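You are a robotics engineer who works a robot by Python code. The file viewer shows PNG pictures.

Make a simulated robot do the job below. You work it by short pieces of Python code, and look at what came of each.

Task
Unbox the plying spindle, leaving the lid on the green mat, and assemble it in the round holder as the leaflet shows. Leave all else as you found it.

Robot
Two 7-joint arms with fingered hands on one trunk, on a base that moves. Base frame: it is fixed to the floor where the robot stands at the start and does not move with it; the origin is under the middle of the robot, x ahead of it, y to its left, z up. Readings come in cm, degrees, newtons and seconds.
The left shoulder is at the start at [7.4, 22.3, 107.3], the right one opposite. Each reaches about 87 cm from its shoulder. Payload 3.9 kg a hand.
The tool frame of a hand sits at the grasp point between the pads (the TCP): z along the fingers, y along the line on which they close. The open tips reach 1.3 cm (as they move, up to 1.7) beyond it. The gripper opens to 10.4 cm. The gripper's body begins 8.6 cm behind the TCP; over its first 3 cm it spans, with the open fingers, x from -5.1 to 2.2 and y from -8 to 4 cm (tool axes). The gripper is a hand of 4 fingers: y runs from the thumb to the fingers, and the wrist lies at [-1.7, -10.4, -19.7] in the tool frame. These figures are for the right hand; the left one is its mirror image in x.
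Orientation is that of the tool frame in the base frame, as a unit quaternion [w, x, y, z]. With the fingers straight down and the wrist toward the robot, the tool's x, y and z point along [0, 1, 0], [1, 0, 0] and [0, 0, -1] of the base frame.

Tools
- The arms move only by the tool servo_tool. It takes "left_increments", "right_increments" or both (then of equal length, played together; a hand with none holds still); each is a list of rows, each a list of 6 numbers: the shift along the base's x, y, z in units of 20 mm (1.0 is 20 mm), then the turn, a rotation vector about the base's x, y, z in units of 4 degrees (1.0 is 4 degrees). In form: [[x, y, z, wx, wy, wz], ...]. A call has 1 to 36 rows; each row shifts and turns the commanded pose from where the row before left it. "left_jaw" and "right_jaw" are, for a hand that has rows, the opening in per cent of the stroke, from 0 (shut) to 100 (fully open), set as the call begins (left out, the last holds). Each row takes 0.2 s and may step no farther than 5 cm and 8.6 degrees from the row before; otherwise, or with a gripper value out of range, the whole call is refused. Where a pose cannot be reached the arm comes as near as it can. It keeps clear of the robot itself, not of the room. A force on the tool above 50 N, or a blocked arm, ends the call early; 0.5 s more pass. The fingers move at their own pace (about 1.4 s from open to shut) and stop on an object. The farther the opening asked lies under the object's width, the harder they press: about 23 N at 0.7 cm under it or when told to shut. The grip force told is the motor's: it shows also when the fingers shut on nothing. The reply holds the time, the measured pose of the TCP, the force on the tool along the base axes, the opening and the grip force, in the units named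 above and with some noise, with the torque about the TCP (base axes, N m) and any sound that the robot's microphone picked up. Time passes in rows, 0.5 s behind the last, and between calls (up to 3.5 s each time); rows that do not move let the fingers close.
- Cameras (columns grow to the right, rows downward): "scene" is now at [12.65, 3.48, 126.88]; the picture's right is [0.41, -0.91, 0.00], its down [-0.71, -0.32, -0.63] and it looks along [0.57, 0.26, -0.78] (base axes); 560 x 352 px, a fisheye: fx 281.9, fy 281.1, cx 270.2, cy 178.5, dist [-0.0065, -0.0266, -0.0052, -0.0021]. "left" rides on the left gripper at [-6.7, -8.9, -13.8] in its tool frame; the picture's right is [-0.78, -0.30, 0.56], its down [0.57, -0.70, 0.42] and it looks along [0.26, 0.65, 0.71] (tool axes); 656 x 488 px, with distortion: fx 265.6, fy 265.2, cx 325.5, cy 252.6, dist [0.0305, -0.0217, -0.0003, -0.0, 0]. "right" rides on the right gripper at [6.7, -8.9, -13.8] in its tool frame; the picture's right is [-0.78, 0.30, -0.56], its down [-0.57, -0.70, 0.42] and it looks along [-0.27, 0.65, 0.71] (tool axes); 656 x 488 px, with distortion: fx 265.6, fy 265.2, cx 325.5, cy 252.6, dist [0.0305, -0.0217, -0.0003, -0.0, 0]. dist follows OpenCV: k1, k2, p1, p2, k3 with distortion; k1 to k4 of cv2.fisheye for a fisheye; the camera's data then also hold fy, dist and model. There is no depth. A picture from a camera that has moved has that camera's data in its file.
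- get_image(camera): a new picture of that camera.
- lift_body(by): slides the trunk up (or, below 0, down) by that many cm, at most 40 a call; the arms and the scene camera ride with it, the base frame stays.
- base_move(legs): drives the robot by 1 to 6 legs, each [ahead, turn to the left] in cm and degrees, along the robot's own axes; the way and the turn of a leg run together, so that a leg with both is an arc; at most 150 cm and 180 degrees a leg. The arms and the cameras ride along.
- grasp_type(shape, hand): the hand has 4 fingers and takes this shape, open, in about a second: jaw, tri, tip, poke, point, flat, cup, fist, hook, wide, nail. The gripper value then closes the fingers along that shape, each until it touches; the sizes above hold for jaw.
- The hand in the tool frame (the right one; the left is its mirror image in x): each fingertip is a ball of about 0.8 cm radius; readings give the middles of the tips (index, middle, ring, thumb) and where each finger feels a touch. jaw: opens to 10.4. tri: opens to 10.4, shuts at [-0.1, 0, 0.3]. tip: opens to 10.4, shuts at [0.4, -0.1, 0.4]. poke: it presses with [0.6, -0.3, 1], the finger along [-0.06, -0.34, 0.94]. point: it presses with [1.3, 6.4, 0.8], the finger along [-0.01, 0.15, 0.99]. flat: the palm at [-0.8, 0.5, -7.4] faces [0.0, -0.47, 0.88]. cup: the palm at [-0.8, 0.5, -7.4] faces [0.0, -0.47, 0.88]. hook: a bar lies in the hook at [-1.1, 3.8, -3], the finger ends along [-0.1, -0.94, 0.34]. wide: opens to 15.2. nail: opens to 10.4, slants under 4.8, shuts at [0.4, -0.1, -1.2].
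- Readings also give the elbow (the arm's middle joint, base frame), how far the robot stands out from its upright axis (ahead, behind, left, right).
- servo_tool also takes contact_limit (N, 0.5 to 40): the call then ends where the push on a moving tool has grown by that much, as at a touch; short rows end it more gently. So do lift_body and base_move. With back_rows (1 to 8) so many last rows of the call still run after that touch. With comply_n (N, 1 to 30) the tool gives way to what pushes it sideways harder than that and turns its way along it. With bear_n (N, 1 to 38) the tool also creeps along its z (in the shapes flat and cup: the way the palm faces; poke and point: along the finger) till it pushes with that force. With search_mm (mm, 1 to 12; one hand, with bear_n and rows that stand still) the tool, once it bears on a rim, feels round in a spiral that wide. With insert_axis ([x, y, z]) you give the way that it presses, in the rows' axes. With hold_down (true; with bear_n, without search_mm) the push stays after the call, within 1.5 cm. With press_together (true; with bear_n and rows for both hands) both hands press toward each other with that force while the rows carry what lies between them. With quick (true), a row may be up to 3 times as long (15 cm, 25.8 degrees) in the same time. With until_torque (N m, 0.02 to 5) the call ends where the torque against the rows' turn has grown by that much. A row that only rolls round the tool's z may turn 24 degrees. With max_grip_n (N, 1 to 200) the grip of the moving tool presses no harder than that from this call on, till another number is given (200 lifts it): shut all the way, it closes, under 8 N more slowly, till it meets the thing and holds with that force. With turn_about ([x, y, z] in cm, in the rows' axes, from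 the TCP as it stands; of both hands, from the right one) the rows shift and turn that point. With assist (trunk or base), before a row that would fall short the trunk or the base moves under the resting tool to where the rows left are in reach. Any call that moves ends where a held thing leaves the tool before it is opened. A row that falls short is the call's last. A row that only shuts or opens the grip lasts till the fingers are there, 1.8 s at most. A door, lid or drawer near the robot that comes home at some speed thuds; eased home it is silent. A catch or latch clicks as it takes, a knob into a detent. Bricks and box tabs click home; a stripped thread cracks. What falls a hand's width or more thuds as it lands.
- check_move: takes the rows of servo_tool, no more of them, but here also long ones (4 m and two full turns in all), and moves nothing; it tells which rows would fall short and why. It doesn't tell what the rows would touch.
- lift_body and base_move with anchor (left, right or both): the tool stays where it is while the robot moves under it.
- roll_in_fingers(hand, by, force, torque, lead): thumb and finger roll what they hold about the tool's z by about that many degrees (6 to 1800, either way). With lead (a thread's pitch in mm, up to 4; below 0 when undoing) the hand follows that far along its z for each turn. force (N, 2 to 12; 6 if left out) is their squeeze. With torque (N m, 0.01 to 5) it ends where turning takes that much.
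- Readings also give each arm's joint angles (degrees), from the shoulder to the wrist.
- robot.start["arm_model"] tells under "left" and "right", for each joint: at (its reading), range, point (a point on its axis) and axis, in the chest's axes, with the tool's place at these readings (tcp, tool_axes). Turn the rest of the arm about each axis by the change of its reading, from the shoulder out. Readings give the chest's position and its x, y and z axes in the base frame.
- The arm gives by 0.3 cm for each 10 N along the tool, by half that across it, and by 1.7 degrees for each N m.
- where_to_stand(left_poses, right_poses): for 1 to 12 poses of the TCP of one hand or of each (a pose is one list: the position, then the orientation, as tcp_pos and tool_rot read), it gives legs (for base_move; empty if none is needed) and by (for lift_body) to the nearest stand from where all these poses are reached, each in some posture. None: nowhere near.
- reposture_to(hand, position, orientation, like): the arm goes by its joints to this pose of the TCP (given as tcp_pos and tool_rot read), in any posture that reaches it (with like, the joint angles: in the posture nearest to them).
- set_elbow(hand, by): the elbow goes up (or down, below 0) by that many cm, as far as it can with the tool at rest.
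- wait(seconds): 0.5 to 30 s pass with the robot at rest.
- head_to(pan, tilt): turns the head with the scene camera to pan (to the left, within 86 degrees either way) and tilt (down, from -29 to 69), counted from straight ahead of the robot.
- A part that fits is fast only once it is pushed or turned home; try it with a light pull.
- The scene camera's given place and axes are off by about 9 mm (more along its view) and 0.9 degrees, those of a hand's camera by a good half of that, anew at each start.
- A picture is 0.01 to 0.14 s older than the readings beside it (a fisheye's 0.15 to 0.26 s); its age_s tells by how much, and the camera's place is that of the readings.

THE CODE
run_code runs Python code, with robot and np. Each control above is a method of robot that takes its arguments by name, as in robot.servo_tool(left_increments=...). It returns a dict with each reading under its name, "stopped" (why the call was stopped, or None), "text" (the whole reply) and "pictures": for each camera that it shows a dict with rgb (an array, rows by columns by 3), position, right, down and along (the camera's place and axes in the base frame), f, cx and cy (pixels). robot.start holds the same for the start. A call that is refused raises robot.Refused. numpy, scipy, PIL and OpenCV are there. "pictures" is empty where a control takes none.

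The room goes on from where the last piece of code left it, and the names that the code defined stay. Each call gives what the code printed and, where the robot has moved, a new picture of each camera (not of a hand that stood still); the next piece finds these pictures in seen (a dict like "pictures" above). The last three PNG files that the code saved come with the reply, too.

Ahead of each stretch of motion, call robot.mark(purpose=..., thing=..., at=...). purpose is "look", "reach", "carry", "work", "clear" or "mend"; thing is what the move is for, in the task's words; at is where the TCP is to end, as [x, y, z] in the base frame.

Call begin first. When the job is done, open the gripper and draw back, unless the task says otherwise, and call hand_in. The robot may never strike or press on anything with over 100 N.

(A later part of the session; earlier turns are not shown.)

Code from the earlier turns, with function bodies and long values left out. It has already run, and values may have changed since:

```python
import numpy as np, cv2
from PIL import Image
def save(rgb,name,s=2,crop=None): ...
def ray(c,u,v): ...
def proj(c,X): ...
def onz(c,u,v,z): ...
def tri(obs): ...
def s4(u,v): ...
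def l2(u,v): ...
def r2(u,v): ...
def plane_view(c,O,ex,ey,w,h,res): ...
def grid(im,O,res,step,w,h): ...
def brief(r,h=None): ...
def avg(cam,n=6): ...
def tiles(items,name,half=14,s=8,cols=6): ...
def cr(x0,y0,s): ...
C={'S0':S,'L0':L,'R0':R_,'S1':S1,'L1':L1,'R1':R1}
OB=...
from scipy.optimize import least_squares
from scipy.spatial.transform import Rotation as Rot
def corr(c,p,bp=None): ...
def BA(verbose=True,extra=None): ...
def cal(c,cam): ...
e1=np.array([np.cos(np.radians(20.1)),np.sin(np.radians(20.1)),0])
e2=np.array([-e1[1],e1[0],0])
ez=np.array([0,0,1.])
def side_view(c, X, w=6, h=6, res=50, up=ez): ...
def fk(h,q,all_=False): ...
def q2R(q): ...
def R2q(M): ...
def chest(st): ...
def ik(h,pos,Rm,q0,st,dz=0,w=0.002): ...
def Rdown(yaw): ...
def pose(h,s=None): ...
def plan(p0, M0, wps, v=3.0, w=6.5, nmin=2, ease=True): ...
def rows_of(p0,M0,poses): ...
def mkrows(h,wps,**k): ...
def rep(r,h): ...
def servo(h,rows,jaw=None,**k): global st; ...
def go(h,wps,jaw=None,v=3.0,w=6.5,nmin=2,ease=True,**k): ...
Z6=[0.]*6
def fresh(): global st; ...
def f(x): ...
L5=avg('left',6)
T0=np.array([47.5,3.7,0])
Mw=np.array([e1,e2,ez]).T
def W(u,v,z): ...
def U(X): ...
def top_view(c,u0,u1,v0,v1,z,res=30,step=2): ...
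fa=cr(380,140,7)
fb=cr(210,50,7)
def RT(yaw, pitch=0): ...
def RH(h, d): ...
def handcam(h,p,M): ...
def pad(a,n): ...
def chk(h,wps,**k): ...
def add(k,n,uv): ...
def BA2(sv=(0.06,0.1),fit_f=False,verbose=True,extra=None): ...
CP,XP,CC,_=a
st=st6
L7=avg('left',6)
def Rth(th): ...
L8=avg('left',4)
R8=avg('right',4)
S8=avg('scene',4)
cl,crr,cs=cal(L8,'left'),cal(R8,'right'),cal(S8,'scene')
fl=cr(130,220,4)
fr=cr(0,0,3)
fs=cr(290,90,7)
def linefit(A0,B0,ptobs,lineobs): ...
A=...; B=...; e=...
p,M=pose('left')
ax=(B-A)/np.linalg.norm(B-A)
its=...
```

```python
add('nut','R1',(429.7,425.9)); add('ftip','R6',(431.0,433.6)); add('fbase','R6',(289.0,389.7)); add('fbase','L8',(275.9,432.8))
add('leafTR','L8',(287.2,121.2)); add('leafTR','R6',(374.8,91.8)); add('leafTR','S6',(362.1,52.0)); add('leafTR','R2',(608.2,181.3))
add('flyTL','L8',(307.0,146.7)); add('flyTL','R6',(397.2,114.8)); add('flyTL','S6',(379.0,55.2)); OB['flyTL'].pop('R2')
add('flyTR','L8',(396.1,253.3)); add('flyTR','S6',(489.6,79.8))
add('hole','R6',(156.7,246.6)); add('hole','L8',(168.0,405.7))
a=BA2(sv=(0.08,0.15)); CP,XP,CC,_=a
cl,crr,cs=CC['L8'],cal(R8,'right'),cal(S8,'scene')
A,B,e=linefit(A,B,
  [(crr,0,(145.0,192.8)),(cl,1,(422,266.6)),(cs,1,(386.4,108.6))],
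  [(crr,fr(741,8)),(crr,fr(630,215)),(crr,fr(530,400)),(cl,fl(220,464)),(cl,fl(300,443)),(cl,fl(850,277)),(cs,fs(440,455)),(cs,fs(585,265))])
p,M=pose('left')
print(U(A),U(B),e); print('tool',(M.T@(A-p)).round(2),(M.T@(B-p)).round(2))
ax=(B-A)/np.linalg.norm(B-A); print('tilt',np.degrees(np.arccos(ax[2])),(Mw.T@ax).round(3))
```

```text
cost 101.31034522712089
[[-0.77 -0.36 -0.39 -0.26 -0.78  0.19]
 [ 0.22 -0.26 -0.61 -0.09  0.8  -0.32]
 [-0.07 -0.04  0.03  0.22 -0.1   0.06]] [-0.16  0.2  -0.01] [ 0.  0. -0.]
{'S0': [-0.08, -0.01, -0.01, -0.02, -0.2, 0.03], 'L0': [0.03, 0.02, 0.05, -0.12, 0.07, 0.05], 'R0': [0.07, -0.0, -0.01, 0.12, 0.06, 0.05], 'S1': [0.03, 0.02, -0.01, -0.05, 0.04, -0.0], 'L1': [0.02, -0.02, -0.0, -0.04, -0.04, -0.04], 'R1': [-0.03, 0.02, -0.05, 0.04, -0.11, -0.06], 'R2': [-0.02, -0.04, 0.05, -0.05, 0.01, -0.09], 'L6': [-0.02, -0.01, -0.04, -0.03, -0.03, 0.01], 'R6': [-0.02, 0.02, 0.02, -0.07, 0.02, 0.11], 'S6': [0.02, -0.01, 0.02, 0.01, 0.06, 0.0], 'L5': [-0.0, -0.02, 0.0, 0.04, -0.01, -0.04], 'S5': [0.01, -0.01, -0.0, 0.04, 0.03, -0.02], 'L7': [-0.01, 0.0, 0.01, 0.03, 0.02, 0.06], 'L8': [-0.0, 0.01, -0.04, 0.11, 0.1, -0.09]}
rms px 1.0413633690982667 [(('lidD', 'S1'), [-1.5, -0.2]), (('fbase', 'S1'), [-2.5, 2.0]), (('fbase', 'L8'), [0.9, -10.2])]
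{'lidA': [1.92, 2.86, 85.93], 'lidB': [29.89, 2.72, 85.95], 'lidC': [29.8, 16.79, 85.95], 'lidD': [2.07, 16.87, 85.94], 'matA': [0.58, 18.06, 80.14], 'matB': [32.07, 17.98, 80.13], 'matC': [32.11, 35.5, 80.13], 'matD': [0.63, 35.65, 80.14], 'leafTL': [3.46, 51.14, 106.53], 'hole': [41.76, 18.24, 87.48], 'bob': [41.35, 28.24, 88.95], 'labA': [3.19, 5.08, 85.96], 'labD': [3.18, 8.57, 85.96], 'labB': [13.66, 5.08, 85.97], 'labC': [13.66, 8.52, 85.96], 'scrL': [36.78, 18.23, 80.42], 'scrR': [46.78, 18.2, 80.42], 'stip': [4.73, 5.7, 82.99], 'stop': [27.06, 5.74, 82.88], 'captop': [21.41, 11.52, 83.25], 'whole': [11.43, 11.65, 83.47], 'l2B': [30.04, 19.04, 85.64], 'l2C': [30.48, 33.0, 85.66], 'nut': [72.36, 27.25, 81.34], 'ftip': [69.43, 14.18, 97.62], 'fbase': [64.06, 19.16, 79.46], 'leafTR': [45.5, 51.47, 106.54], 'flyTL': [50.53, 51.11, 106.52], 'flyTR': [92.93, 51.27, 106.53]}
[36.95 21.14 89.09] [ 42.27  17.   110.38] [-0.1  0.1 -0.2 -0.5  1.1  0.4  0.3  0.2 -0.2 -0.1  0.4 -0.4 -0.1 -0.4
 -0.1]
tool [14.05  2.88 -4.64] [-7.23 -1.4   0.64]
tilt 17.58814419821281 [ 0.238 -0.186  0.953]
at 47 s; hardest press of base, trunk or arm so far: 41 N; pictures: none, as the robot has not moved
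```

```python
OB.pop('fbase')
a=BA2(sv=(0.08,0.15),verbose=False); CP,XP,CC,_=a
print(CP.round(2),U(XP['hole']),U(XP['scrL']),U(XP['scrR']))
cl,crr,cs=CC['L8'],cal(R8,'right'),cal(S8,'scene')
A,B,e=linefit(A,B,
  [(crr,0,(145.0,192.8)),(cl,1,(422,266.6)),(cs,1,(386.4,108.6))],
  [(crr,fr(741,8)),(crr,fr(630,215)),(crr,fr(530,400)),(cl,fl(220,464)),(cl,fl(300,443)),(cl,fl(850,277)),(cs,fs(440,455)),(cs,fs(585,265))])
p,M=pose('left'); At,Bt=M.T@(A-p),M.T@(B-p); print(U(A),U(B),e)
ax=(B-A)/np.linalg.norm(B-A)
def align(ax): 
    k=np.cross(ax,ez); return Rot.from_rotvec(k/np.linalg.norm(k)*np.arccos(ax[2])).as_matrix()
H=XP['hole'].copy()
Mi=align(ax)@M; pi_=H+ez*1.2-Mi@At
rows=mkrows('left',[(pi_,Mi)],v=0.8,w=2.5)
t=robot.check_move(left_increments=rows+[[0,0,-1.0,0,0,0]]*4)['text']; print(U(pi_),len(rows),t)
if t.startswith('every row'):
    robot.mark(purpose="carry",thing="the shaft, plumb over the holder's hole",at=[float(x) for x in pi_])
    servo('left',rows)
```

```text
[[-0.8  -0.35 -0.39 -0.27 -0.73  0.16]
 [ 0.3  -0.29 -0.62 -0.15  0.74 -0.3 ]
 [-0.08  0.01  0.06  0.26 -0.09  0.03]] [41.79 18.24 87.45] [36.81 18.24 80.37] [46.79 18.2  80.37]
[36.99 21.14 89.1 ] [ 42.3   17.   110.41] [ 0.  -0.2 -0.4 -0.5  1.3  0.2  0.3  0.2 -0.2 -0.2  0.3 -0.4 -0.  -0.3
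  0.1]
[ 42.89  18.2  103.65] 9 every row is in reach
left fingertips at the last pose, as now bent (base frame): [[81.5, 36.0, 96.5], [82.1, 35.7, 94.8], [82.3, 35.3, 93.0], [82.0, 35.1, 95.8]]
t=49.5 stopped=None pos=[81.46, 35.57, 103.82] rot=[0.785, -0.174, 0.591, 0.069] F=[0.0, 0.3, -0.4] T=[-0.02, 0.04, -0.05] w=0.0 f=11.8
   q [16.5, 2.6, -41.0, 108.0, 26.7, -23.2, 96.4] elbow [58.5, -12.71, 87.62] tips [[-0.79, 0.26, 0.41], [1.18, 0.07, 0.4], [2.94, 0.0, 0.04], [0.14, -0.6, 0.36]]
   > left_touch: [[-0.57, 0.16, -1.13], -, [3.22, 0.78, -1.99], -]
   > left joints allow a turn about the tool's z of: [360.0, -130.0]
at 50 s; hardest press of base, trunk or arm so far: 41 N; pictures: scene, left
```

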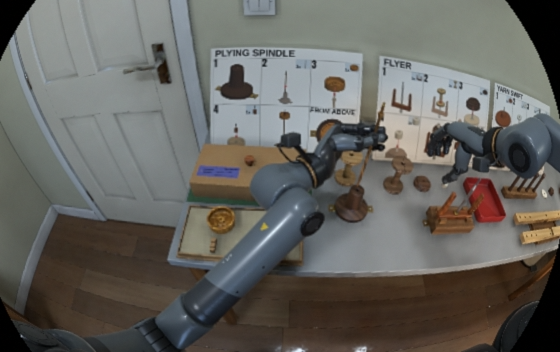

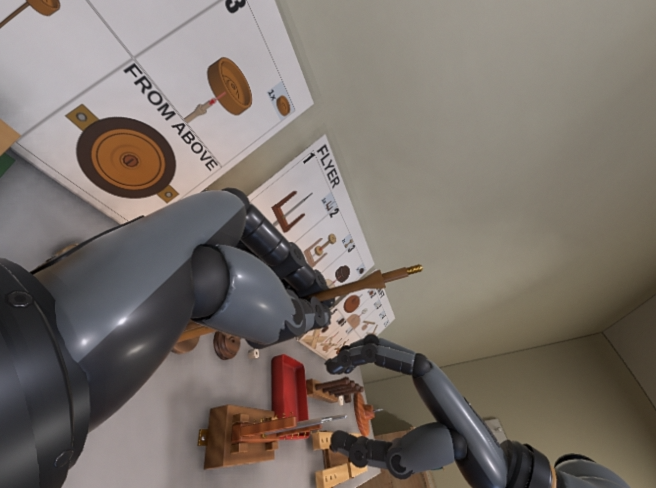

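```python
L9=avg('left',4); R9=avg('right',6); S9=avg('scene',6)
cl,crr,cs=cal(L9,'left'),cal(R9,'right'),cal(S9,'scene')
p,M=pose('left'); A=p+M@At; B=p+M@Bt; print(U(A),U(B))
def overlay(c,crop,s,pts=[],lines=[]):
    a=c['rgb'][crop[1]:crop[3],crop[0]:crop[2]]
    im=np.array(Image.fromarray(a).resize((a.shape[1]*s,a.shape[0]*s),Image.BICUBIC))
    f=lambda X:(proj(c,X)-np.array(crop[:2])+.5)*s-.5
    for X in pts:
        x,y=f(X)[0].round().astype(int)
        for a_,b_ in [((x-12,y),(x-4,y)),((x+4,y),(x+12,y)),((x,y-12),(x,y-4)),((x,y+4),(x,y+12))]: cv2.line(im,tuple(map(int,a_)),tuple(map(int,b_)),(0,255,255),1)
    for Ls_ in lines:
        for x,y in f(np.array(Ls_)): cv2.circle(im,(int(round(x)),int(round(y))),1,(0,255,0),-1)
    return im
def seg(A,B,n=45): return np.linspace(A,B,n)
Image.fromarray(overlay(crr,(110,0,330,280),4,[A,B,H],[seg(H,H+ez*24)])).save('r.png')
Image.fromarray(overlay(cs,(330,95,410,215),8,[A,B,H],[seg(H,H+ez*24,25)])).save('s.png')
Image.fromarray(overlay(cl,(150,240,440,370),4,[B],[seg(H,H+ez*24,25)])).save('l.png')
```

```text
[41.83 18.29 88.81] [ 41.7   18.3  111.15]
at 50 s; hardest press of base, trunk or arm so far: 41 N; pictures: r.png, s.png, l.png
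```

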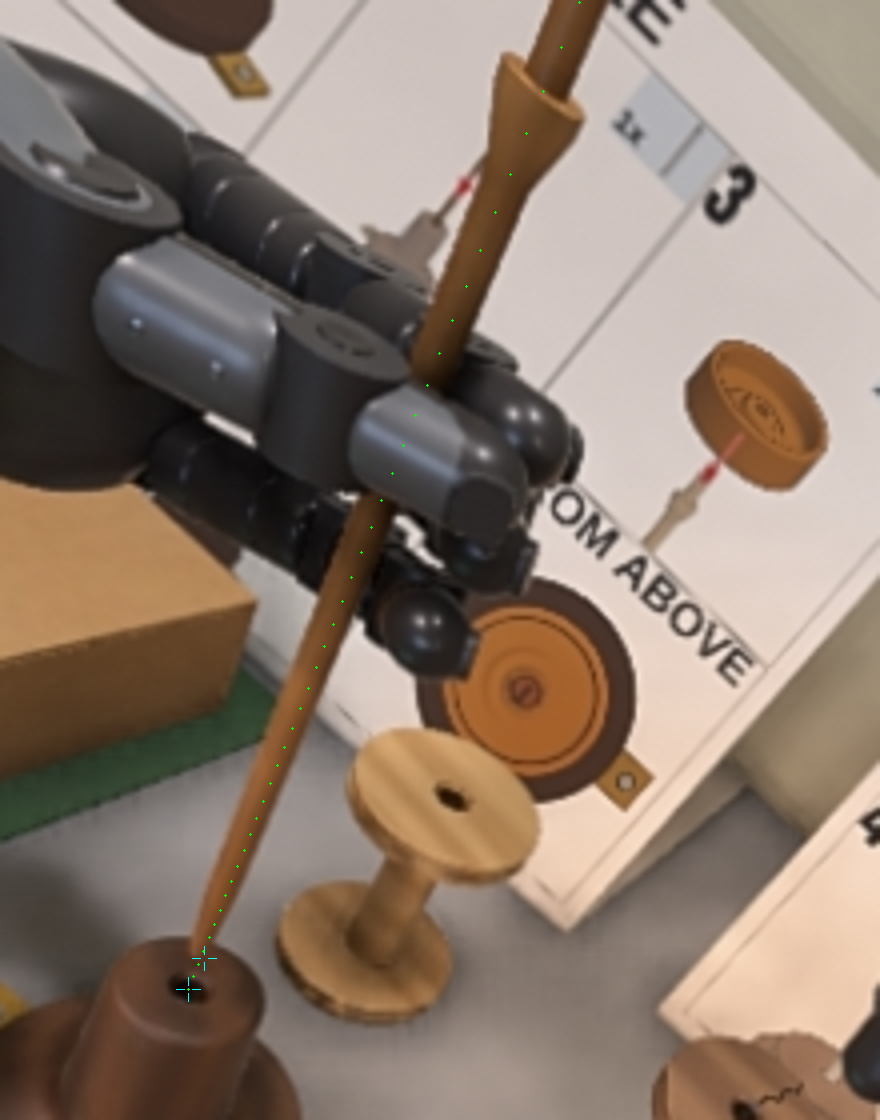

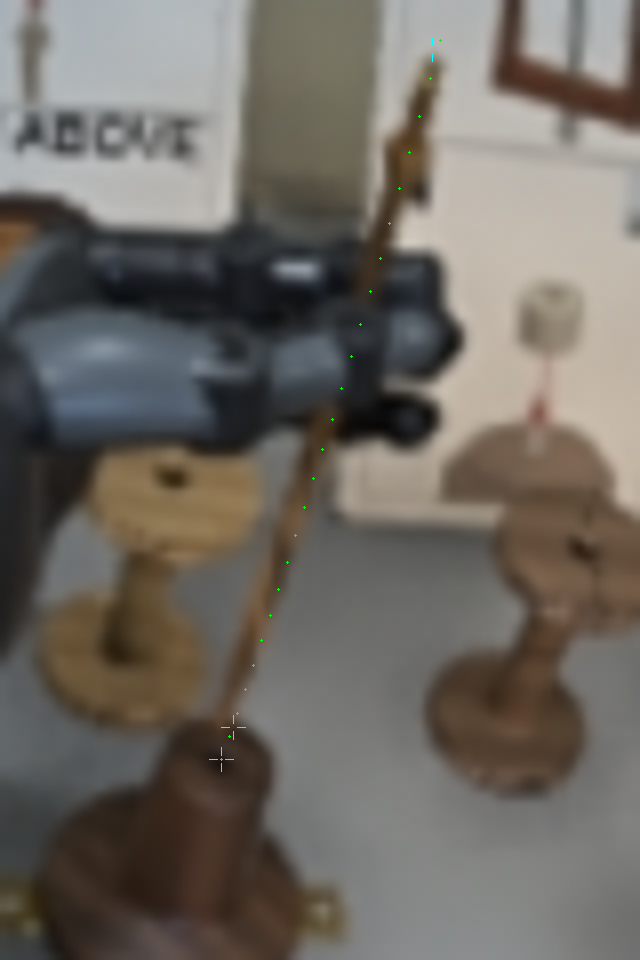

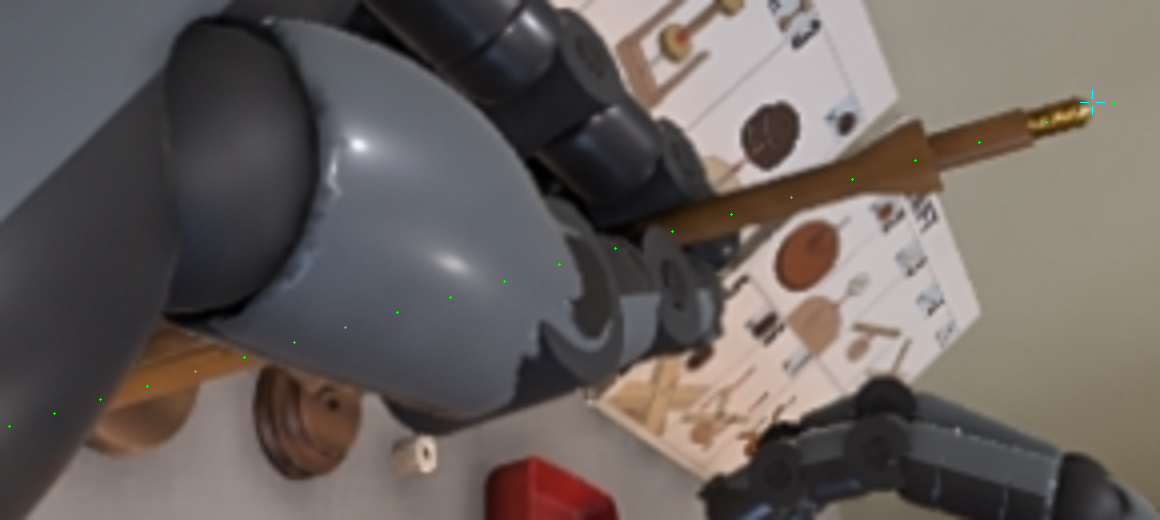

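```python
def centerline(c,A,B,ts,hw=0.9):
    # find the shaft's middle across the predicted line by its two edges
    out=[]
    for t in ts:
        X=A+(B-A)*t; o=c['position']; n=np.cross(B-A,X-o); n/=np.linalg.norm(n); a=(B-A)/np.linalg.norm(B-A)
        im=plane_view(c,X-n*hw-a*0.3,n,a,2*hw,0.6,40).astype(float).mean(0)
        g=np.linalg.norm(np.gradient(im,axis=0),axis=1); out.append((X,n,g,im))
    return out
strip=[]
for c in (crr,cs,cl):
    a_=(B-A)/np.linalg.norm(B-A); n=np.cross(a_,A-c['position']); n/=np.linalg.norm(n)
    im=plane_view(c,A-a_*2.5-n*1.5,a_,n,26,3,45).copy()
    for k in range(0,27): cv2.circle(im,(int(k*45),int(1.5*45)),1,(0,255,0),-1)
    cv2.line(im,(int(2.5*45),0),(int(2.5*45),15),(0,255,255),1)
    strip.append(im); print(U(n+T0))
Image.fromarray(np.vstack(strip)).save('t.png')
tiles([('tip',R9,159,239),('hole',R9,156.7,246.6),('top',L9,422,266.5),('tipS',S9,357.5,184)],'t1.png',half=12,s=10,cols=4)
```

```text
[-0.86 -0.51 -0.  ]
[-0.93  0.37 -0.01]
[-0.48  0.88 -0.  ]
at 50 s; hardest press of base, trunk or arm so far: 41 N; pictures: t.png, t1.png
```

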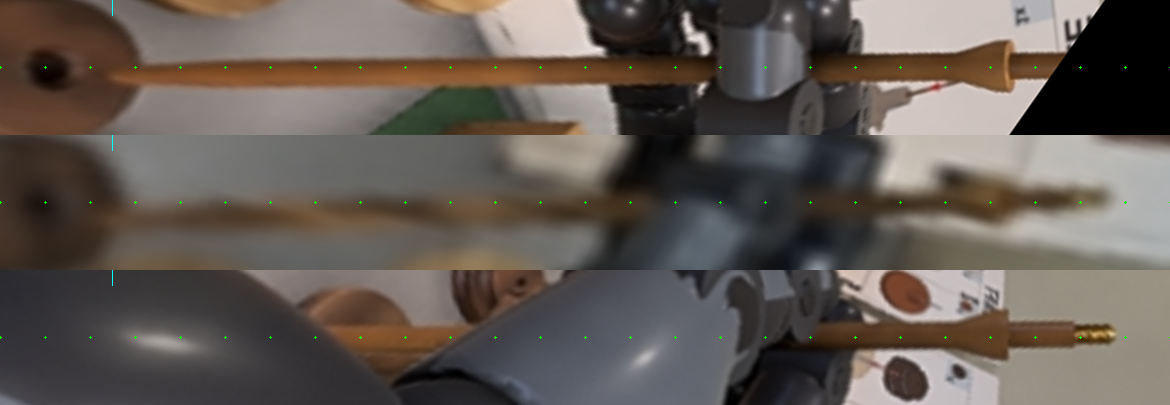

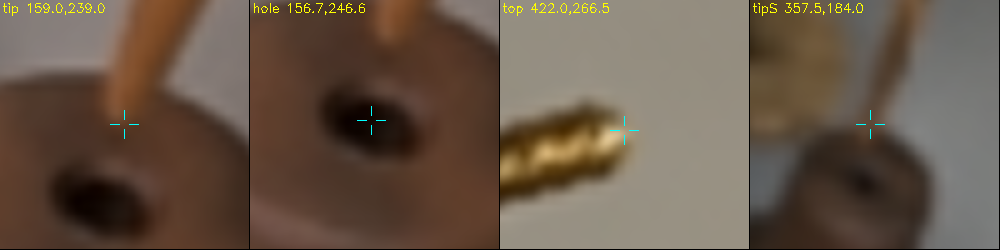

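```python
A2=A+(-0.285*e1+0.07*e2); B2=B+(0.1*e1-0.05*e2)
At,Bt=M.T@(A2-p),M.T@(B2-p)
Hh=W(41.81,18.28,87.45)
ax=(B2-A2)/np.linalg.norm(B2-A2); Mi=align(ax)@M
robot.mark(purpose="work",thing="the shaft, into the round holder",at=[float(x) for x in Hh-ez*5.5-Mi@At])
go('left',[(Hh+ez*0.8-Mi@At,Mi),(Hh-ez*2.0-Mi@At,Mi)],v=0.45,w=0.5,ease=False,contact_limit=3)
R10=avg('right',3); crr=cal(R10,'right'); p,M=pose('left'); A=p+M@At; B=p+M@Bt; print(U(A),U(B))
Image.fromarray(overlay(crr,(110,0,330,280),4,[A,B,H],[seg(Hh,Hh+ez*24)])).save('r.png')
```

```text
t=51.6 stopped=None pos=[81.6, 35.52, 100.4] rot=[0.787, -0.172, 0.588, 0.068] F=[-0.1, -1.2, -0.2] T=[-0.05, -0.04, 0.0] w=0.0 f=12.3
   q [15.5, 4.5, -42.8, 104.8, 29.4, -17.4, 94.1] elbow [57.64, -13.75, 87.45] tips [[-0.79, 0.26, 0.41], [1.18, 0.07, 0.4], [2.94, 0.0, 0.04], [0.14, -0.6, 0.36]]
   > left_touch: [[-0.61, 0.08, -1.13], -, -, -]
   > left joints allow a turn about the tool's z of: [130.0, -140.0]
[41.78 18.27 85.38] [ 41.86  18.16 107.72]
at 52 s; hardest press of base, trunk or arm so far: 41 N; pictures: scene, left, r.png
```

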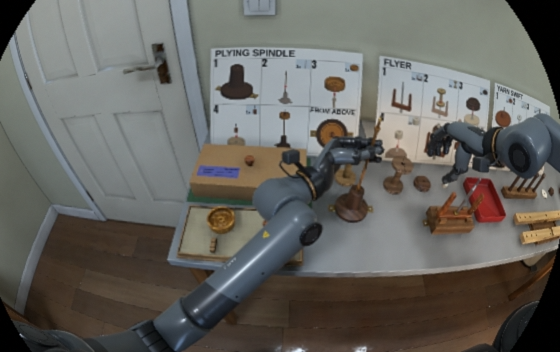

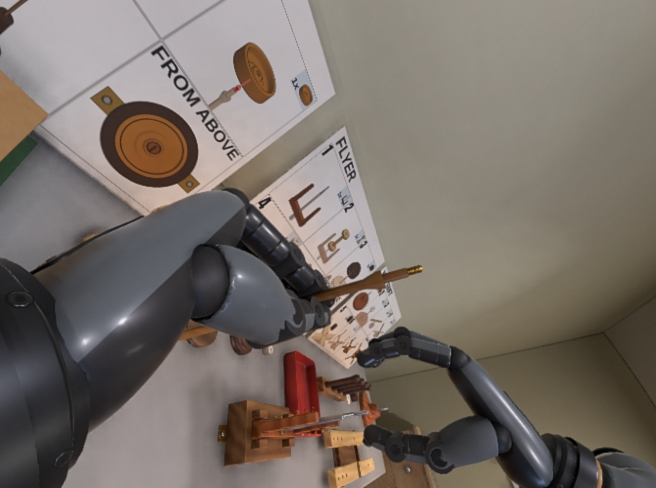

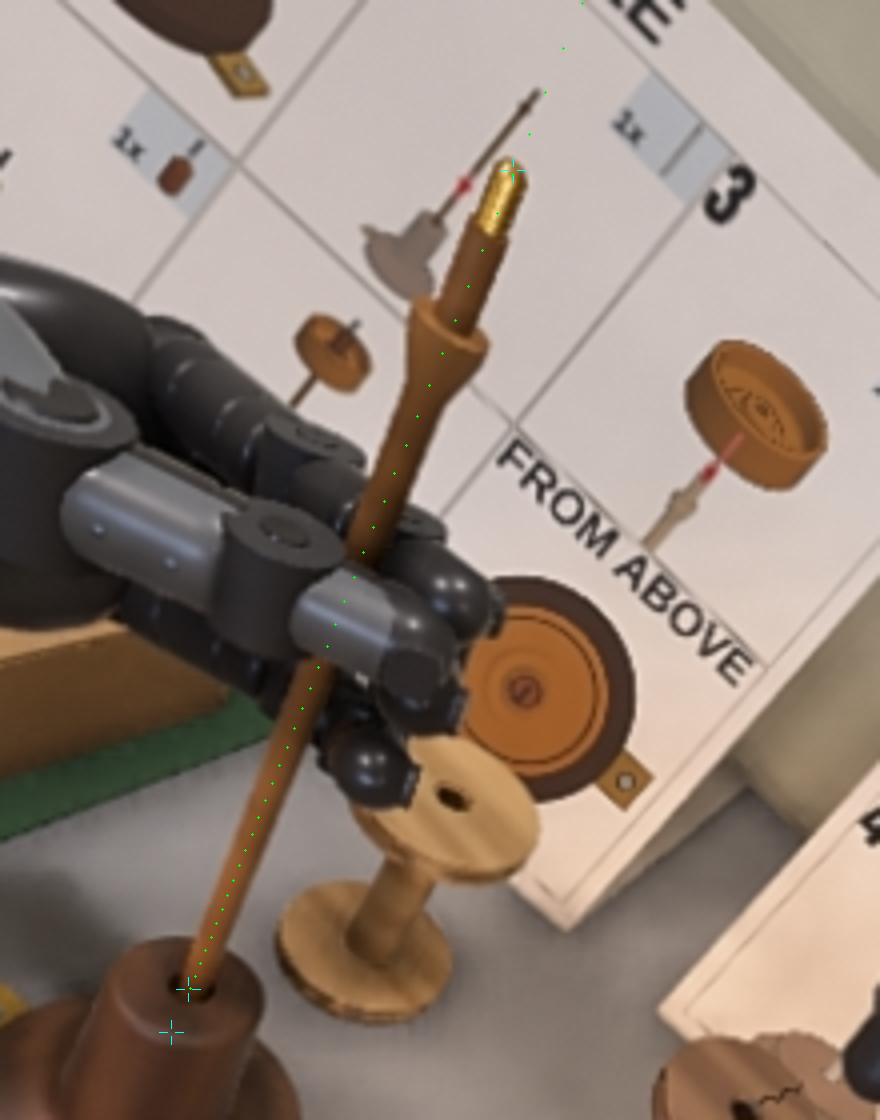

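```python
p,M=pose('left'); print('wrist at end',U(p-ez*5+M@np.array([1.7,-10.4,-19.7])))
go('left',[(Hh-ez*7.0-Mi@At,Mi)],v=0.45,w=0.5,ease=False,contact_limit=3)
R10=avg('right',4); crr=cal(R10,'right'); p,M=pose('left'); A=p+M@At; B=p+M@Bt; print(U(A),U(B))
Image.fromarray(overlay(crr,(110,0,330,280),4,[A,B,H],[seg(Hh,Hh+ez*24)])).save('r.png')
```

```text
wrist at end [24.    7.25 90.87]
t=54.2 stopped=None pos=[81.64, 35.73, 95.46] rot=[0.79, -0.177, 0.582, 0.071] F=[0.9, 0.5, 2.7] T=[-0.03, 0.04, -0.04] w=0.0 f=12.2
   q [15.2, 6.7, -45.8, 99.2, 33.3, -9.2, 91.4] elbow [57.16, -14.29, 87.26] tips [[-0.79, 0.26, 0.41], [1.18, 0.07, 0.4], [2.94, 0.0, 0.04], [0.14, -0.6, 0.36]]
   > left_touch: [[-0.72, 0.03, -1.23], -, -, -]
   > left joints allow a turn about the tool's z of: [100.0, -170.0]
[42.05 18.34 80.42] [ 41.89  18.38 102.77]
at 54 s; hardest press of base, trunk or arm so far: 41 N; pictures: scene, left, r.png
```

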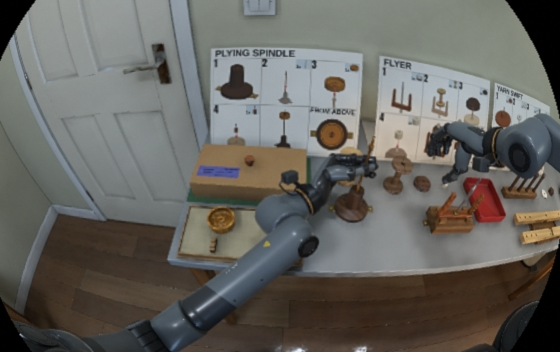

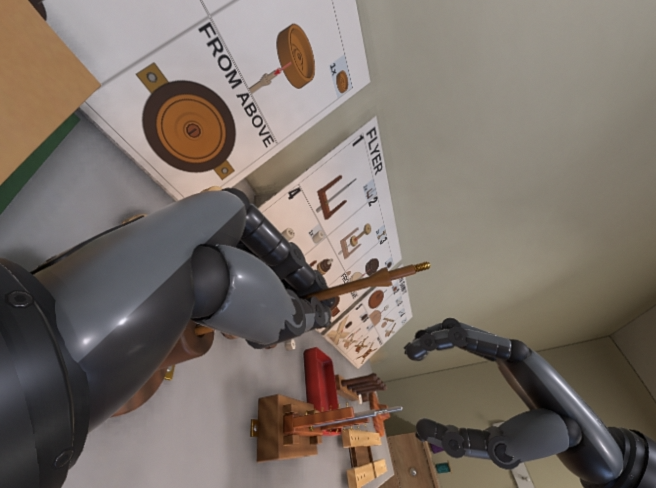

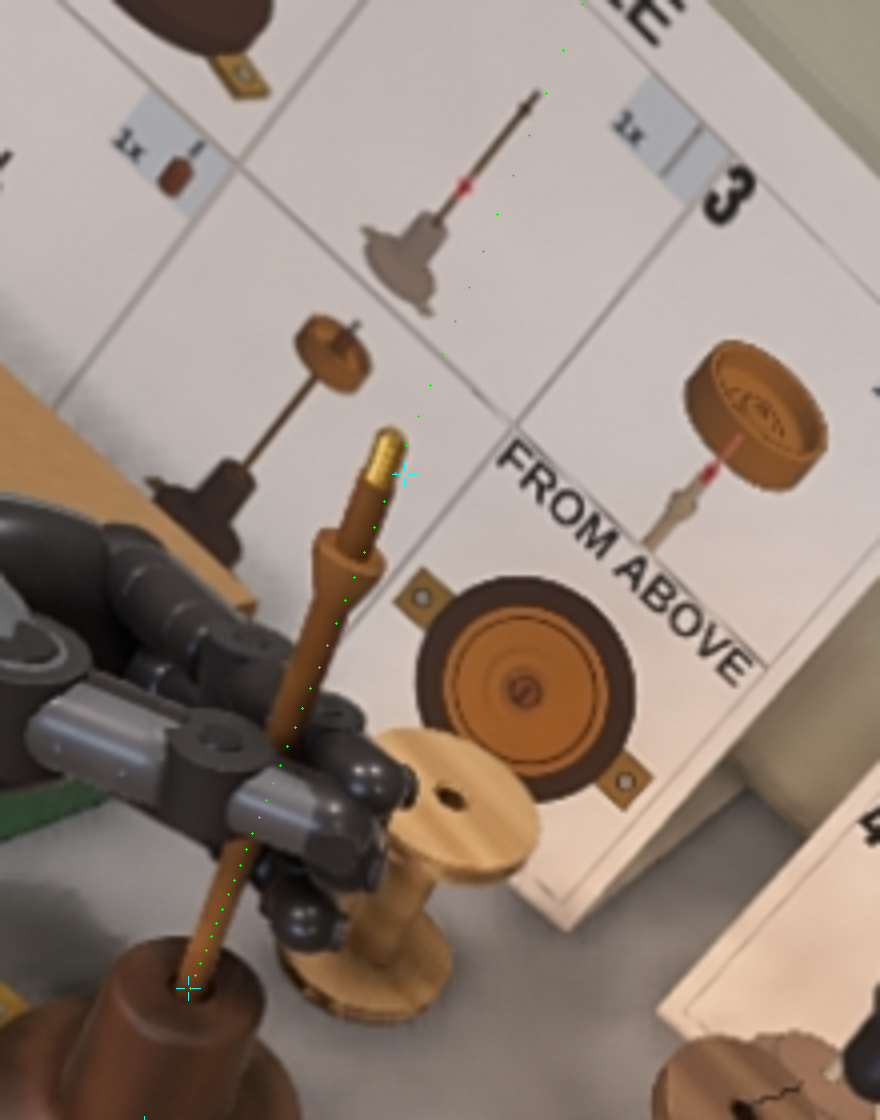

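```python
p,M=pose('left'); print(U(p))
WH=np.array([11.43,11.65])
Mwh=RT(20)
mid=Rot.from_rotvec(Rot.from_matrix(Mwh@M.T).as_rotvec()*0.12).as_matrix()@M
mid2=Rot.from_rotvec(Rot.from_matrix(Mwh@M.T).as_rotvec()*0.7).as_matrix()@M
wps=[(p-e1*4+ez*1.0,M),(p-e1*9+ez*2.5,mid),(W(18,13,96),mid2),(W(*WH,90.5),Mwh)]
ps=plan(p,M,wps,v=2.6,w=6.5); rows=rows_of(p,M,ps)
for a_,b_ in ps[::3]: print(U(a_),'wrist',U(a_+b_@np.array([1.7,-10.4,-19.7])),'cam',U(a_+b_@np.array([-6.7,-8.9,-13.8])))
t=robot.check_move(left_increments=rows+[[0,0,-1.8,0,0,0]]*2)['text']; print(len(rows),t)
if t.startswith('every row'):
    robot.mark(purpose="clear",thing="the shaft in the round holder",at=[float(x) for x in p-e1*4+ez])
    servo('left',[Z6],jaw=38)
    robot.mark(purpose="reach",thing="the whorl in the box",at=[float(x) for x in W(*WH,83.3)])
    servo('left',rows,jaw=45)
```

```text
[43.07 18.35 95.46]
[42.83 18.35 95.52] wrist [24.05  7.17 90.85] cam [ 27.59  10.48 100.03]
[39.41 18.35 96.37] wrist [20.64  7.17 91.7 ] cam [ 24.17  10.48 100.88]
[33.61 18.29 97.96] wrist [12.84 10.37 95.68] cam [ 18.48  11.55 104.31]
[28.87 17.16 97.78] wrist [ 7.05 12.56 99.16] cam [ 14.47  11.25 106.29]
[24.66 15.54 97.34] wrist [  3.15  13.57 103.03] cam [ 11.56   9.91 107.88]
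[20.82 13.92 96.66] wrist [  0.94  13.59 106.84] cam [  9.43   7.99 108.89]
[17.18 12.8  95.71] wrist [8.0000e-02 1.2930e+01 1.1009e+02] cam [  7.73   6.   109.1 ]
[13.82 12.06 93.18] wrist [  0.33  11.45 110.98] cam [  6.34   3.96 107.07]
[11.8  11.71 90.94] wrist [  0.94  10.01 110.38] cam [  5.52   2.57 104.78]
27 every row is in reach
left fingertips at the last pose, as now bent (base frame): [[54.8, 18.2, 82.9], [53.5, 19.4, 82.9], [52.3, 20.7, 83.3], [53.6, 18.2, 83.0]]
t=56.0 stopped=None pos=[81.61, 35.76, 95.41] rot=[0.79, -0.178, 0.583, 0.07] F=[0.1, -0.3, -0.5] T=[-0.01, -0.03, 0.01] w=3.76 f=0.0
   q [15.2, 6.9, -45.8, 99.2, 33.3, -9.1, 91.4] elbow [57.03, -14.61, 87.11] tips [[-0.81, 2.63, 0.4], [1.05, 2.74, 0.34], [3.2, 2.84, 0.14], [0.05, -2.79, 0.23]]
   > left_mean force: [0.11, 0.25, 0.76]
   > right_mean force: [0.11, 0.07, -0.11]
   > left joints allow a turn about the tool's z of: [100.0, -170.0]
t=61.7 stopped=None pos=[54.16, 18.68, 90.47] rot=[-0.001, 0.421, 0.907, 0.002] F=[-0.3, -0.7, -0.6] T=[0.02, -0.03, 0.0] w=4.51 f=0.0
   q [105.0, 78.1, -127.0, 111.1, -33.2, 27.6, 112.0] elbow [34.75, -15.12, 126.73] tips [[-0.96, 3.07, 0.33], [1.1, 3.04, 0.4], [3.24, 3.12, 0.13], [0.0, -3.21, 0.33]]
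   > left joints allow a turn about the tool's z of: [320.0, -20.0]
at 62 s; hardest press of base, trunk or arm so far: 41 N; pictures: scene, left
```

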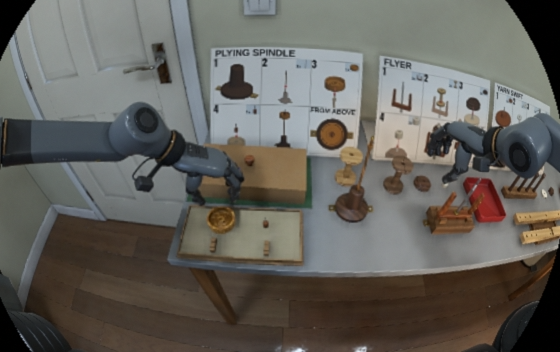

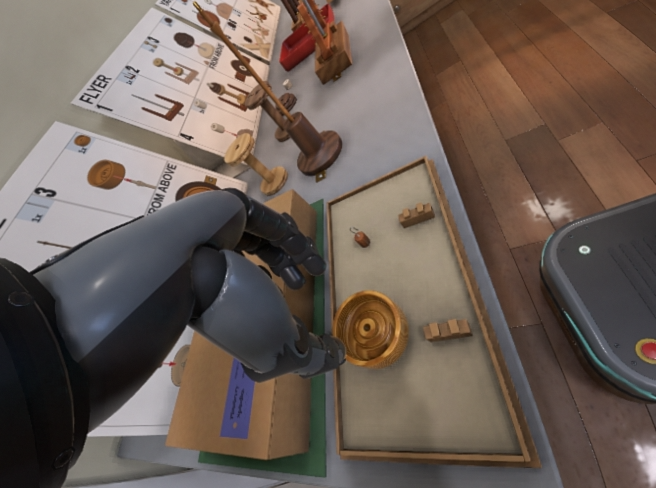

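```python
st11=st
L11=avg('left',6); R11=avg('right',6); S11=avg('scene',6)
cl,crr,cs=cal(L11,'left'),cal(R11,'right'),cal(S11,'scene')
def circ(X,r,n=36,Mx=None):
    a=np.linspace(0,2*np.pi,n,endpoint=False); Mx=Mw if Mx is None else Mx
    return np.array(X)+r*(np.outer(np.cos(a),Mx[:,0])+np.outer(np.sin(a),Mx[:,1]))
wh=XP['whole']; print(U(wh),U(XP['captop']))
Image.fromarray(overlay(cl,(320,210,440,380),7,[wh,XP['captop']],[circ(wh+ez*0.6,3.15)])).save('l.png')
Image.fromarray(np.hstack([side_view(c,wh-ez,9,8,40) for c in (cl,cal(L5,'left'),cs)])).save('t.png')
top=W(41.8,18.3,102)
Image.fromarray(np.hstack([side_view(c,top,4,8,80) for c in (crr,cs,cl)])).save('t1.png')
for c in (crr,cs,cl): d=top-c['position']; print(U(T0+np.cross(d,ez)/np.linalg.norm(np.cross(d,ez))))
```

```text
[11.45 11.64 83.42] [21.45 11.52 83.22]
[0.86 0.5  0.  ]
[ 0.93 -0.38  0.  ]
[ 0.41 -0.91  0.  ]
at 62 s; hardest press of base, trunk or arm so far: 41 N; pictures: l.png, t.png, t1.png
```

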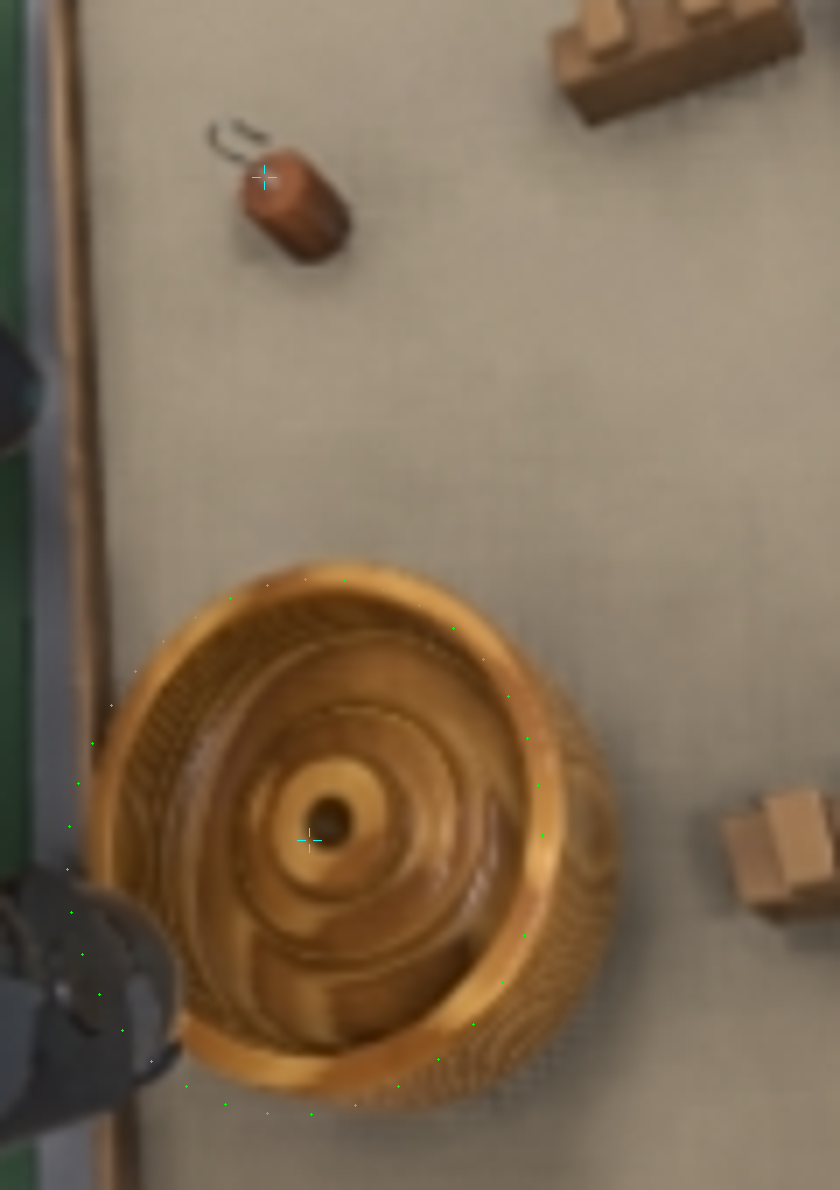

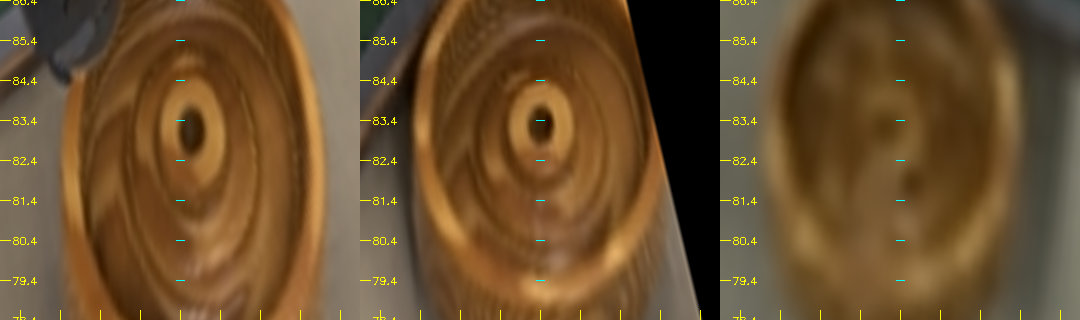

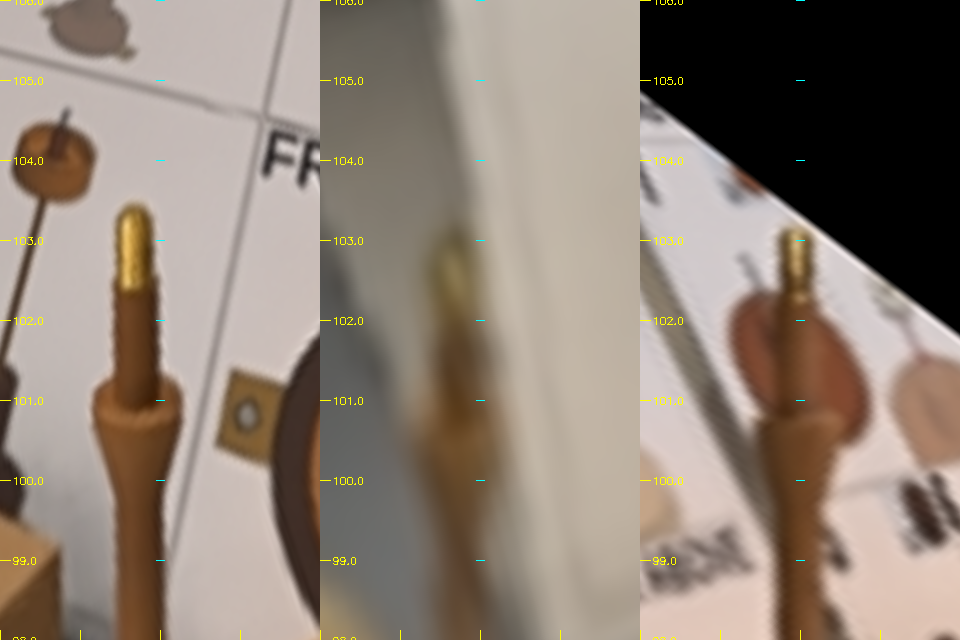

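```python
C['L11']=L11
f11=cr(320,210,7)
its=[(k,L11,*proj(cl,XP[k])[0]) for k in ['scrL','matA','matB','bob','flyTL','leafTR','l2B','nut','whole','captop']]
tiles(its,'t1.png',half=12,cols=5)
```

```text
at 62 s; hardest press of base, trunk or arm so far: 41 N; pictures: t1.png
```

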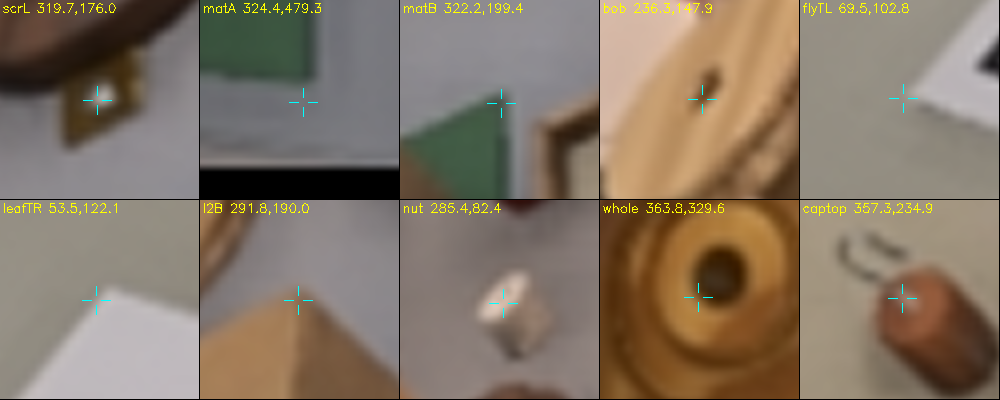

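```python
for k,v in {'scrL':(320.4,175.4),'matA':(326.0,476.8),'matB':(323.0,197.7),'bob':(237.0,146.6),'flyTL':(70.2,102.4),'leafTR':(54.3,120.3),'l2B':(292.3,188.4),'whole':(366.5,327.0),'captop':(358.2,235.2)}.items(): add(k,'L11',v)
a=BA2(sv=(0.08,0.15)); CP,XP,CC,_=a
cl=CC['L11']; wh=XP['whole']
from scipy.optimize import minimize
def fitcirc(obs,x0,fix=None):
    def f(x):
        r=[]
        for c,uv in obs:
            X=onz(c,*uv,x[2]); r.append(np.linalg.norm((X-W(x[0],x[1],x[2]))[:2])-x[3])
        if fix is not None: r+=[(x[0]-fix[0])*10,(x[1]-fix[1])*10]
        return r
    s=least_squares(f,x0); return s.x.round(2),np.round(s.fun,2)
rim=[(cl,f11(*q)) for q in [(340,562),(200,615),(110,735),(88,840),(230,1075),(300,1091),(450,1040),(550,910),(567,810),(530,680),(440,590)]]
print('rim',fitcirc(rim,[11.4,11.6,84,3.1],U(wh)))
foot=[(cl,f11(*q)) for q in [(400,1107),(500,1075),(580,990),(618,880),(612,770)]]
print('foot',fitcirc(foot,[11.4,11.6,82,3.1],U(wh)))
f_l=cr(440,40,5)
foot=[(CC['L5'],f_l(*q)) for q in [(712,860),(750,915),(820,945),(900,953),(980,938),(1040,900)]]
print('foot L5',fitcirc(foot,[11.4,11.6,82,3.1],U(wh)))
Image.fromarray(np.hstack([side_view(c,XP['captop'],4,6,70) for c in (cl,CC['L7'],CC['L6'])])).save('t.png')
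```

```text
cost 51.839941395670564
[[-0.85 -0.24 -0.48 -0.28 -0.73  0.15]
 [ 0.3  -0.15 -0.71 -0.15  0.76 -0.29]
 [-0.14  0.09 -0.03  0.26 -0.09  0.04]] [ 0.03  0.11 -0.04] [-0.  0. -0.]
{'S0': [-0.08, -0.01, -0.01, -0.02, -0.23, 0.04], 'L0': [0.04, 0.01, 0.05, -0.1, 0.09, 0.03], 'R0': [0.07, -0.01, -0.01, 0.11, 0.05, 0.03], 'S1': [0.03, 0.02, -0.02, -0.03, 0.07, -0.03], 'L1': [0.01, -0.02, 0.0, -0.01, -0.04, -0.05], 'R1': [-0.03, 0.02, -0.06, 0.03, -0.11, -0.05], 'R2': [-0.03, -0.03, 0.04, -0.05, 0.03, -0.05], 'L6': [-0.01, -0.01, -0.05, -0.04, -0.04, 0.0], 'R6': [-0.01, 0.02, 0.02, -0.04, 0.01, 0.08], 'S6': [0.02, -0.01, 0.02, 0.0, 0.05, 0.04], 'L5': [0.01, -0.02, -0.0, 0.04, 0.03, -0.01], 'S5': [0.01, -0.01, -0.0, 0.03, 0.02, -0.04], 'L7': [-0.0, 0.02, -0.0, 0.02, 0.02, 0.04], 'L8': [-0.0, -0.01, -0.03, 0.08, 0.03, -0.08], 'L11': [-0.02, 0.03, 0.01, -0.03, 0.01, 0.02]}
rms px 0.3990087307684612 [(('lidD', 'S1'), [-1.5, -0.3])]
{'lidA': [1.94, 2.71, 85.88], 'lidB': [29.91, 2.59, 85.9], 'lidC': [29.82, 16.65, 85.89], 'lidD': [2.07, 16.73, 85.88], 'matA': [0.59, 17.93, 80.08], 'matB': [32.08, 17.85, 80.08], 'matC': [32.11, 35.38, 80.08], 'matD': [0.63, 35.52, 80.08], 'leafTL': [3.48, 50.92, 106.52], 'hole': [41.77, 18.1, 87.43], 'bob': [41.36, 28.11, 88.92], 'labA': [3.21, 4.94, 85.9], 'labD': [3.19, 8.42, 85.91], 'labB': [13.67, 4.94, 85.92], 'labC': [13.67, 8.38, 85.9], 'scrL': [36.79, 18.11, 80.33], 'scrR': [46.79, 18.07, 80.33], 'stip': [4.74, 5.49, 82.99], 'stop': [27.08, 5.61, 82.78], 'captop': [21.35, 11.55, 82.99], 'whole': [11.43, 11.4, 83.43], 'l2B': [30.05, 18.91, 85.59], 'l2C': [30.48, 32.87, 85.6], 'nut': [72.49, 27.17, 81.19], 'ftip': [69.4, 14.04, 97.59], 'leafTR': [45.48, 51.19, 106.53], 'flyTL': [50.52, 51.02, 106.46], 'flyTR': [93.15, 51.27, 106.39]}
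rim (array([11.43, 11.4 , 83.93,  3.13]), array([ 0.04, -0.02, -0.  ,  0.01, -0.03, -0.03, -0.06,  0.03,  0.04,
        0.01,  0.01,  0.01, -0.01]))
foot (array([11.43, 11.4 , 81.95,  3.1 ]), array([-0.04, -0.03, -0.03,  0.01,  0.09,  0.01, -0.01]))
foot L5 (array([11.43, 11.4 , 81.79,  2.98]), array([ 0.1 ,  0.08,  0.  , -0.04, -0.06, -0.08, -0.02,  0.02]))
at 62 s; hardest press of base, trunk or arm so far: 41 N; pictures: t.png
```

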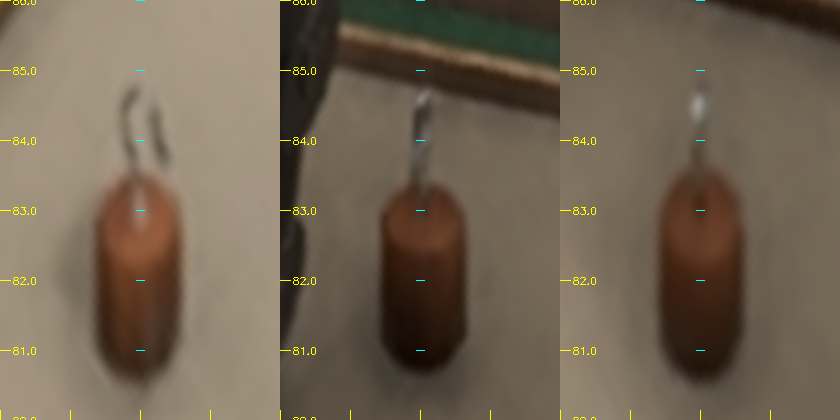

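```python
st=st11
for yw in (10,20,35):
    print(yw,chk('left',[(W(11.43,11.4,83.3),RT(20)),(W(11.43,11.4,90),RT(20)),(W(30,15,105),RT(yw)),(W(41.45,18.2,107),RT(yw)),(W(41.45,18.2,102),RT(yw))],v=3.5))
robot.mark(purpose="reach",thing="the whorl in the box",at=[float(x) for x in W(11.43,11.4,83.3)])
st=robot.grasp_type(shape='tri',hand='left'); rep(st,'left')
```

```text
10 (20, ['every row is in reach'])
20 (20, ['every row is in reach'])
35 (20, ['every row is in reach'])
t=62.6 stopped=None pos=[54.16, 18.69, 90.47] rot=[-0.001, 0.421, 0.907, 0.001] F=[0.2, -1.3, 0.7] T=[0.02, 0.02, 0.0] w=9.51 f=0.0
   q [105.0, 78.1, -127.0, 111.1, -33.2, 27.7, 112.0] elbow [34.75, -15.12, 126.73] tips [[-1.19, 5.63, 0.35], [1.1, 5.89, 0.4], [3.03, -0.76, -5.3], [-0.02, -5.91, 0.09]]
at 63 s; hardest press of base, trunk or arm so far: 41 N; pictures: scene, left
```

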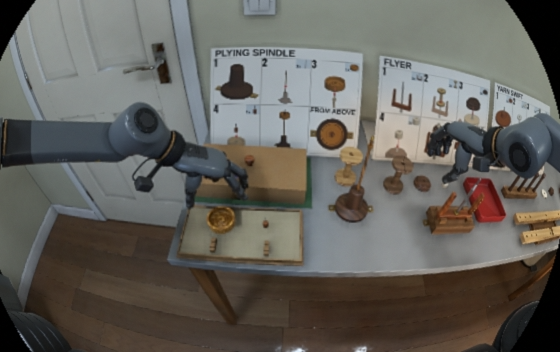

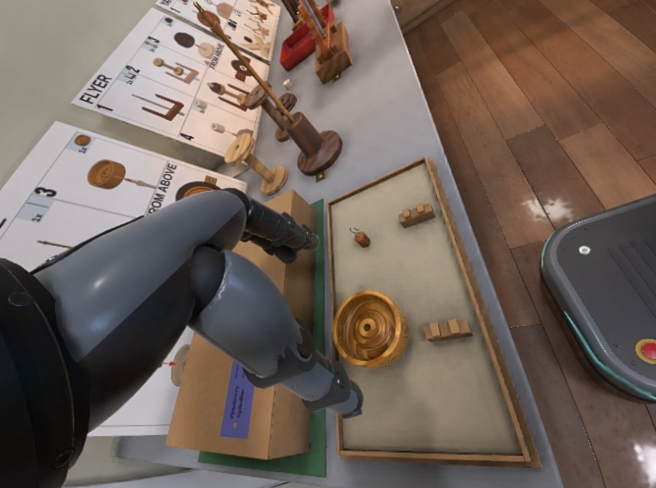

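```python
g=W(11.43,11.4,83.3)
go('left',[(g+ez*2.5,RT(20)),(g,RT(20))],jaw=80,v=1.5,contact_limit=5)
if st['stopped'] is None:
    servo('left',[Z6]*2,jaw=0,max_grip_n=12)
print(U(pose('left')[0]))
```

```text
t=67.9 stopped=None pos=[54.25, 18.29, 83.22] rot=[-0.001, 0.421, 0.907, 0.001] F=[0.4, -0.4, -0.3] T=[0.01, 0.0, 0.0] w=8.26 f=0.1
   q [92.8, 73.6, -124.2, 108.1, -31.5, 20.5, 104.8] elbow [34.26, -13.0, 122.89] tips [[-1.07, 4.96, 0.44], [1.07, 5.02, 0.43], [2.99, -0.74, -5.41], [0.08, -4.99, 0.35]]
   > left joints allow a turn about the tool's z of: [360.0, -20.0]
t=69.6 stopped=None pos=[54.24, 18.27, 83.24] rot=[-0.001, 0.421, 0.907, 0.001] F=[0.6, 0.1, 1.1] T=[0.0, -0.01, -0.01] w=5.67 f=11.9
   q [92.8, 73.6, -124.2, 108.2, -31.5, 20.5, 104.8] elbow [34.33, -13.24, 123.03] tips [[-1.04, 3.57, 0.38], [1.12, 3.38, 0.4], [3.03, -0.74, -5.73], [-0.02, -3.83, 0.34]]
   > left_mean force: [0.2, -0.13, -0.21]
   > left_touch: [[-0.95, 2.92, 0.41], [0.85, 2.92, 0.34], -, [0.0, -3.22, 0.37]]
   > right_mean force: [0.02, -0.13, 0.14]
   > left joints allow a turn about the tool's z of: [360.0, -20.0]
[11.34 11.37 83.24]
at 70 s; hardest press of base, trunk or arm so far: 41 N; pictures: scene, left
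```

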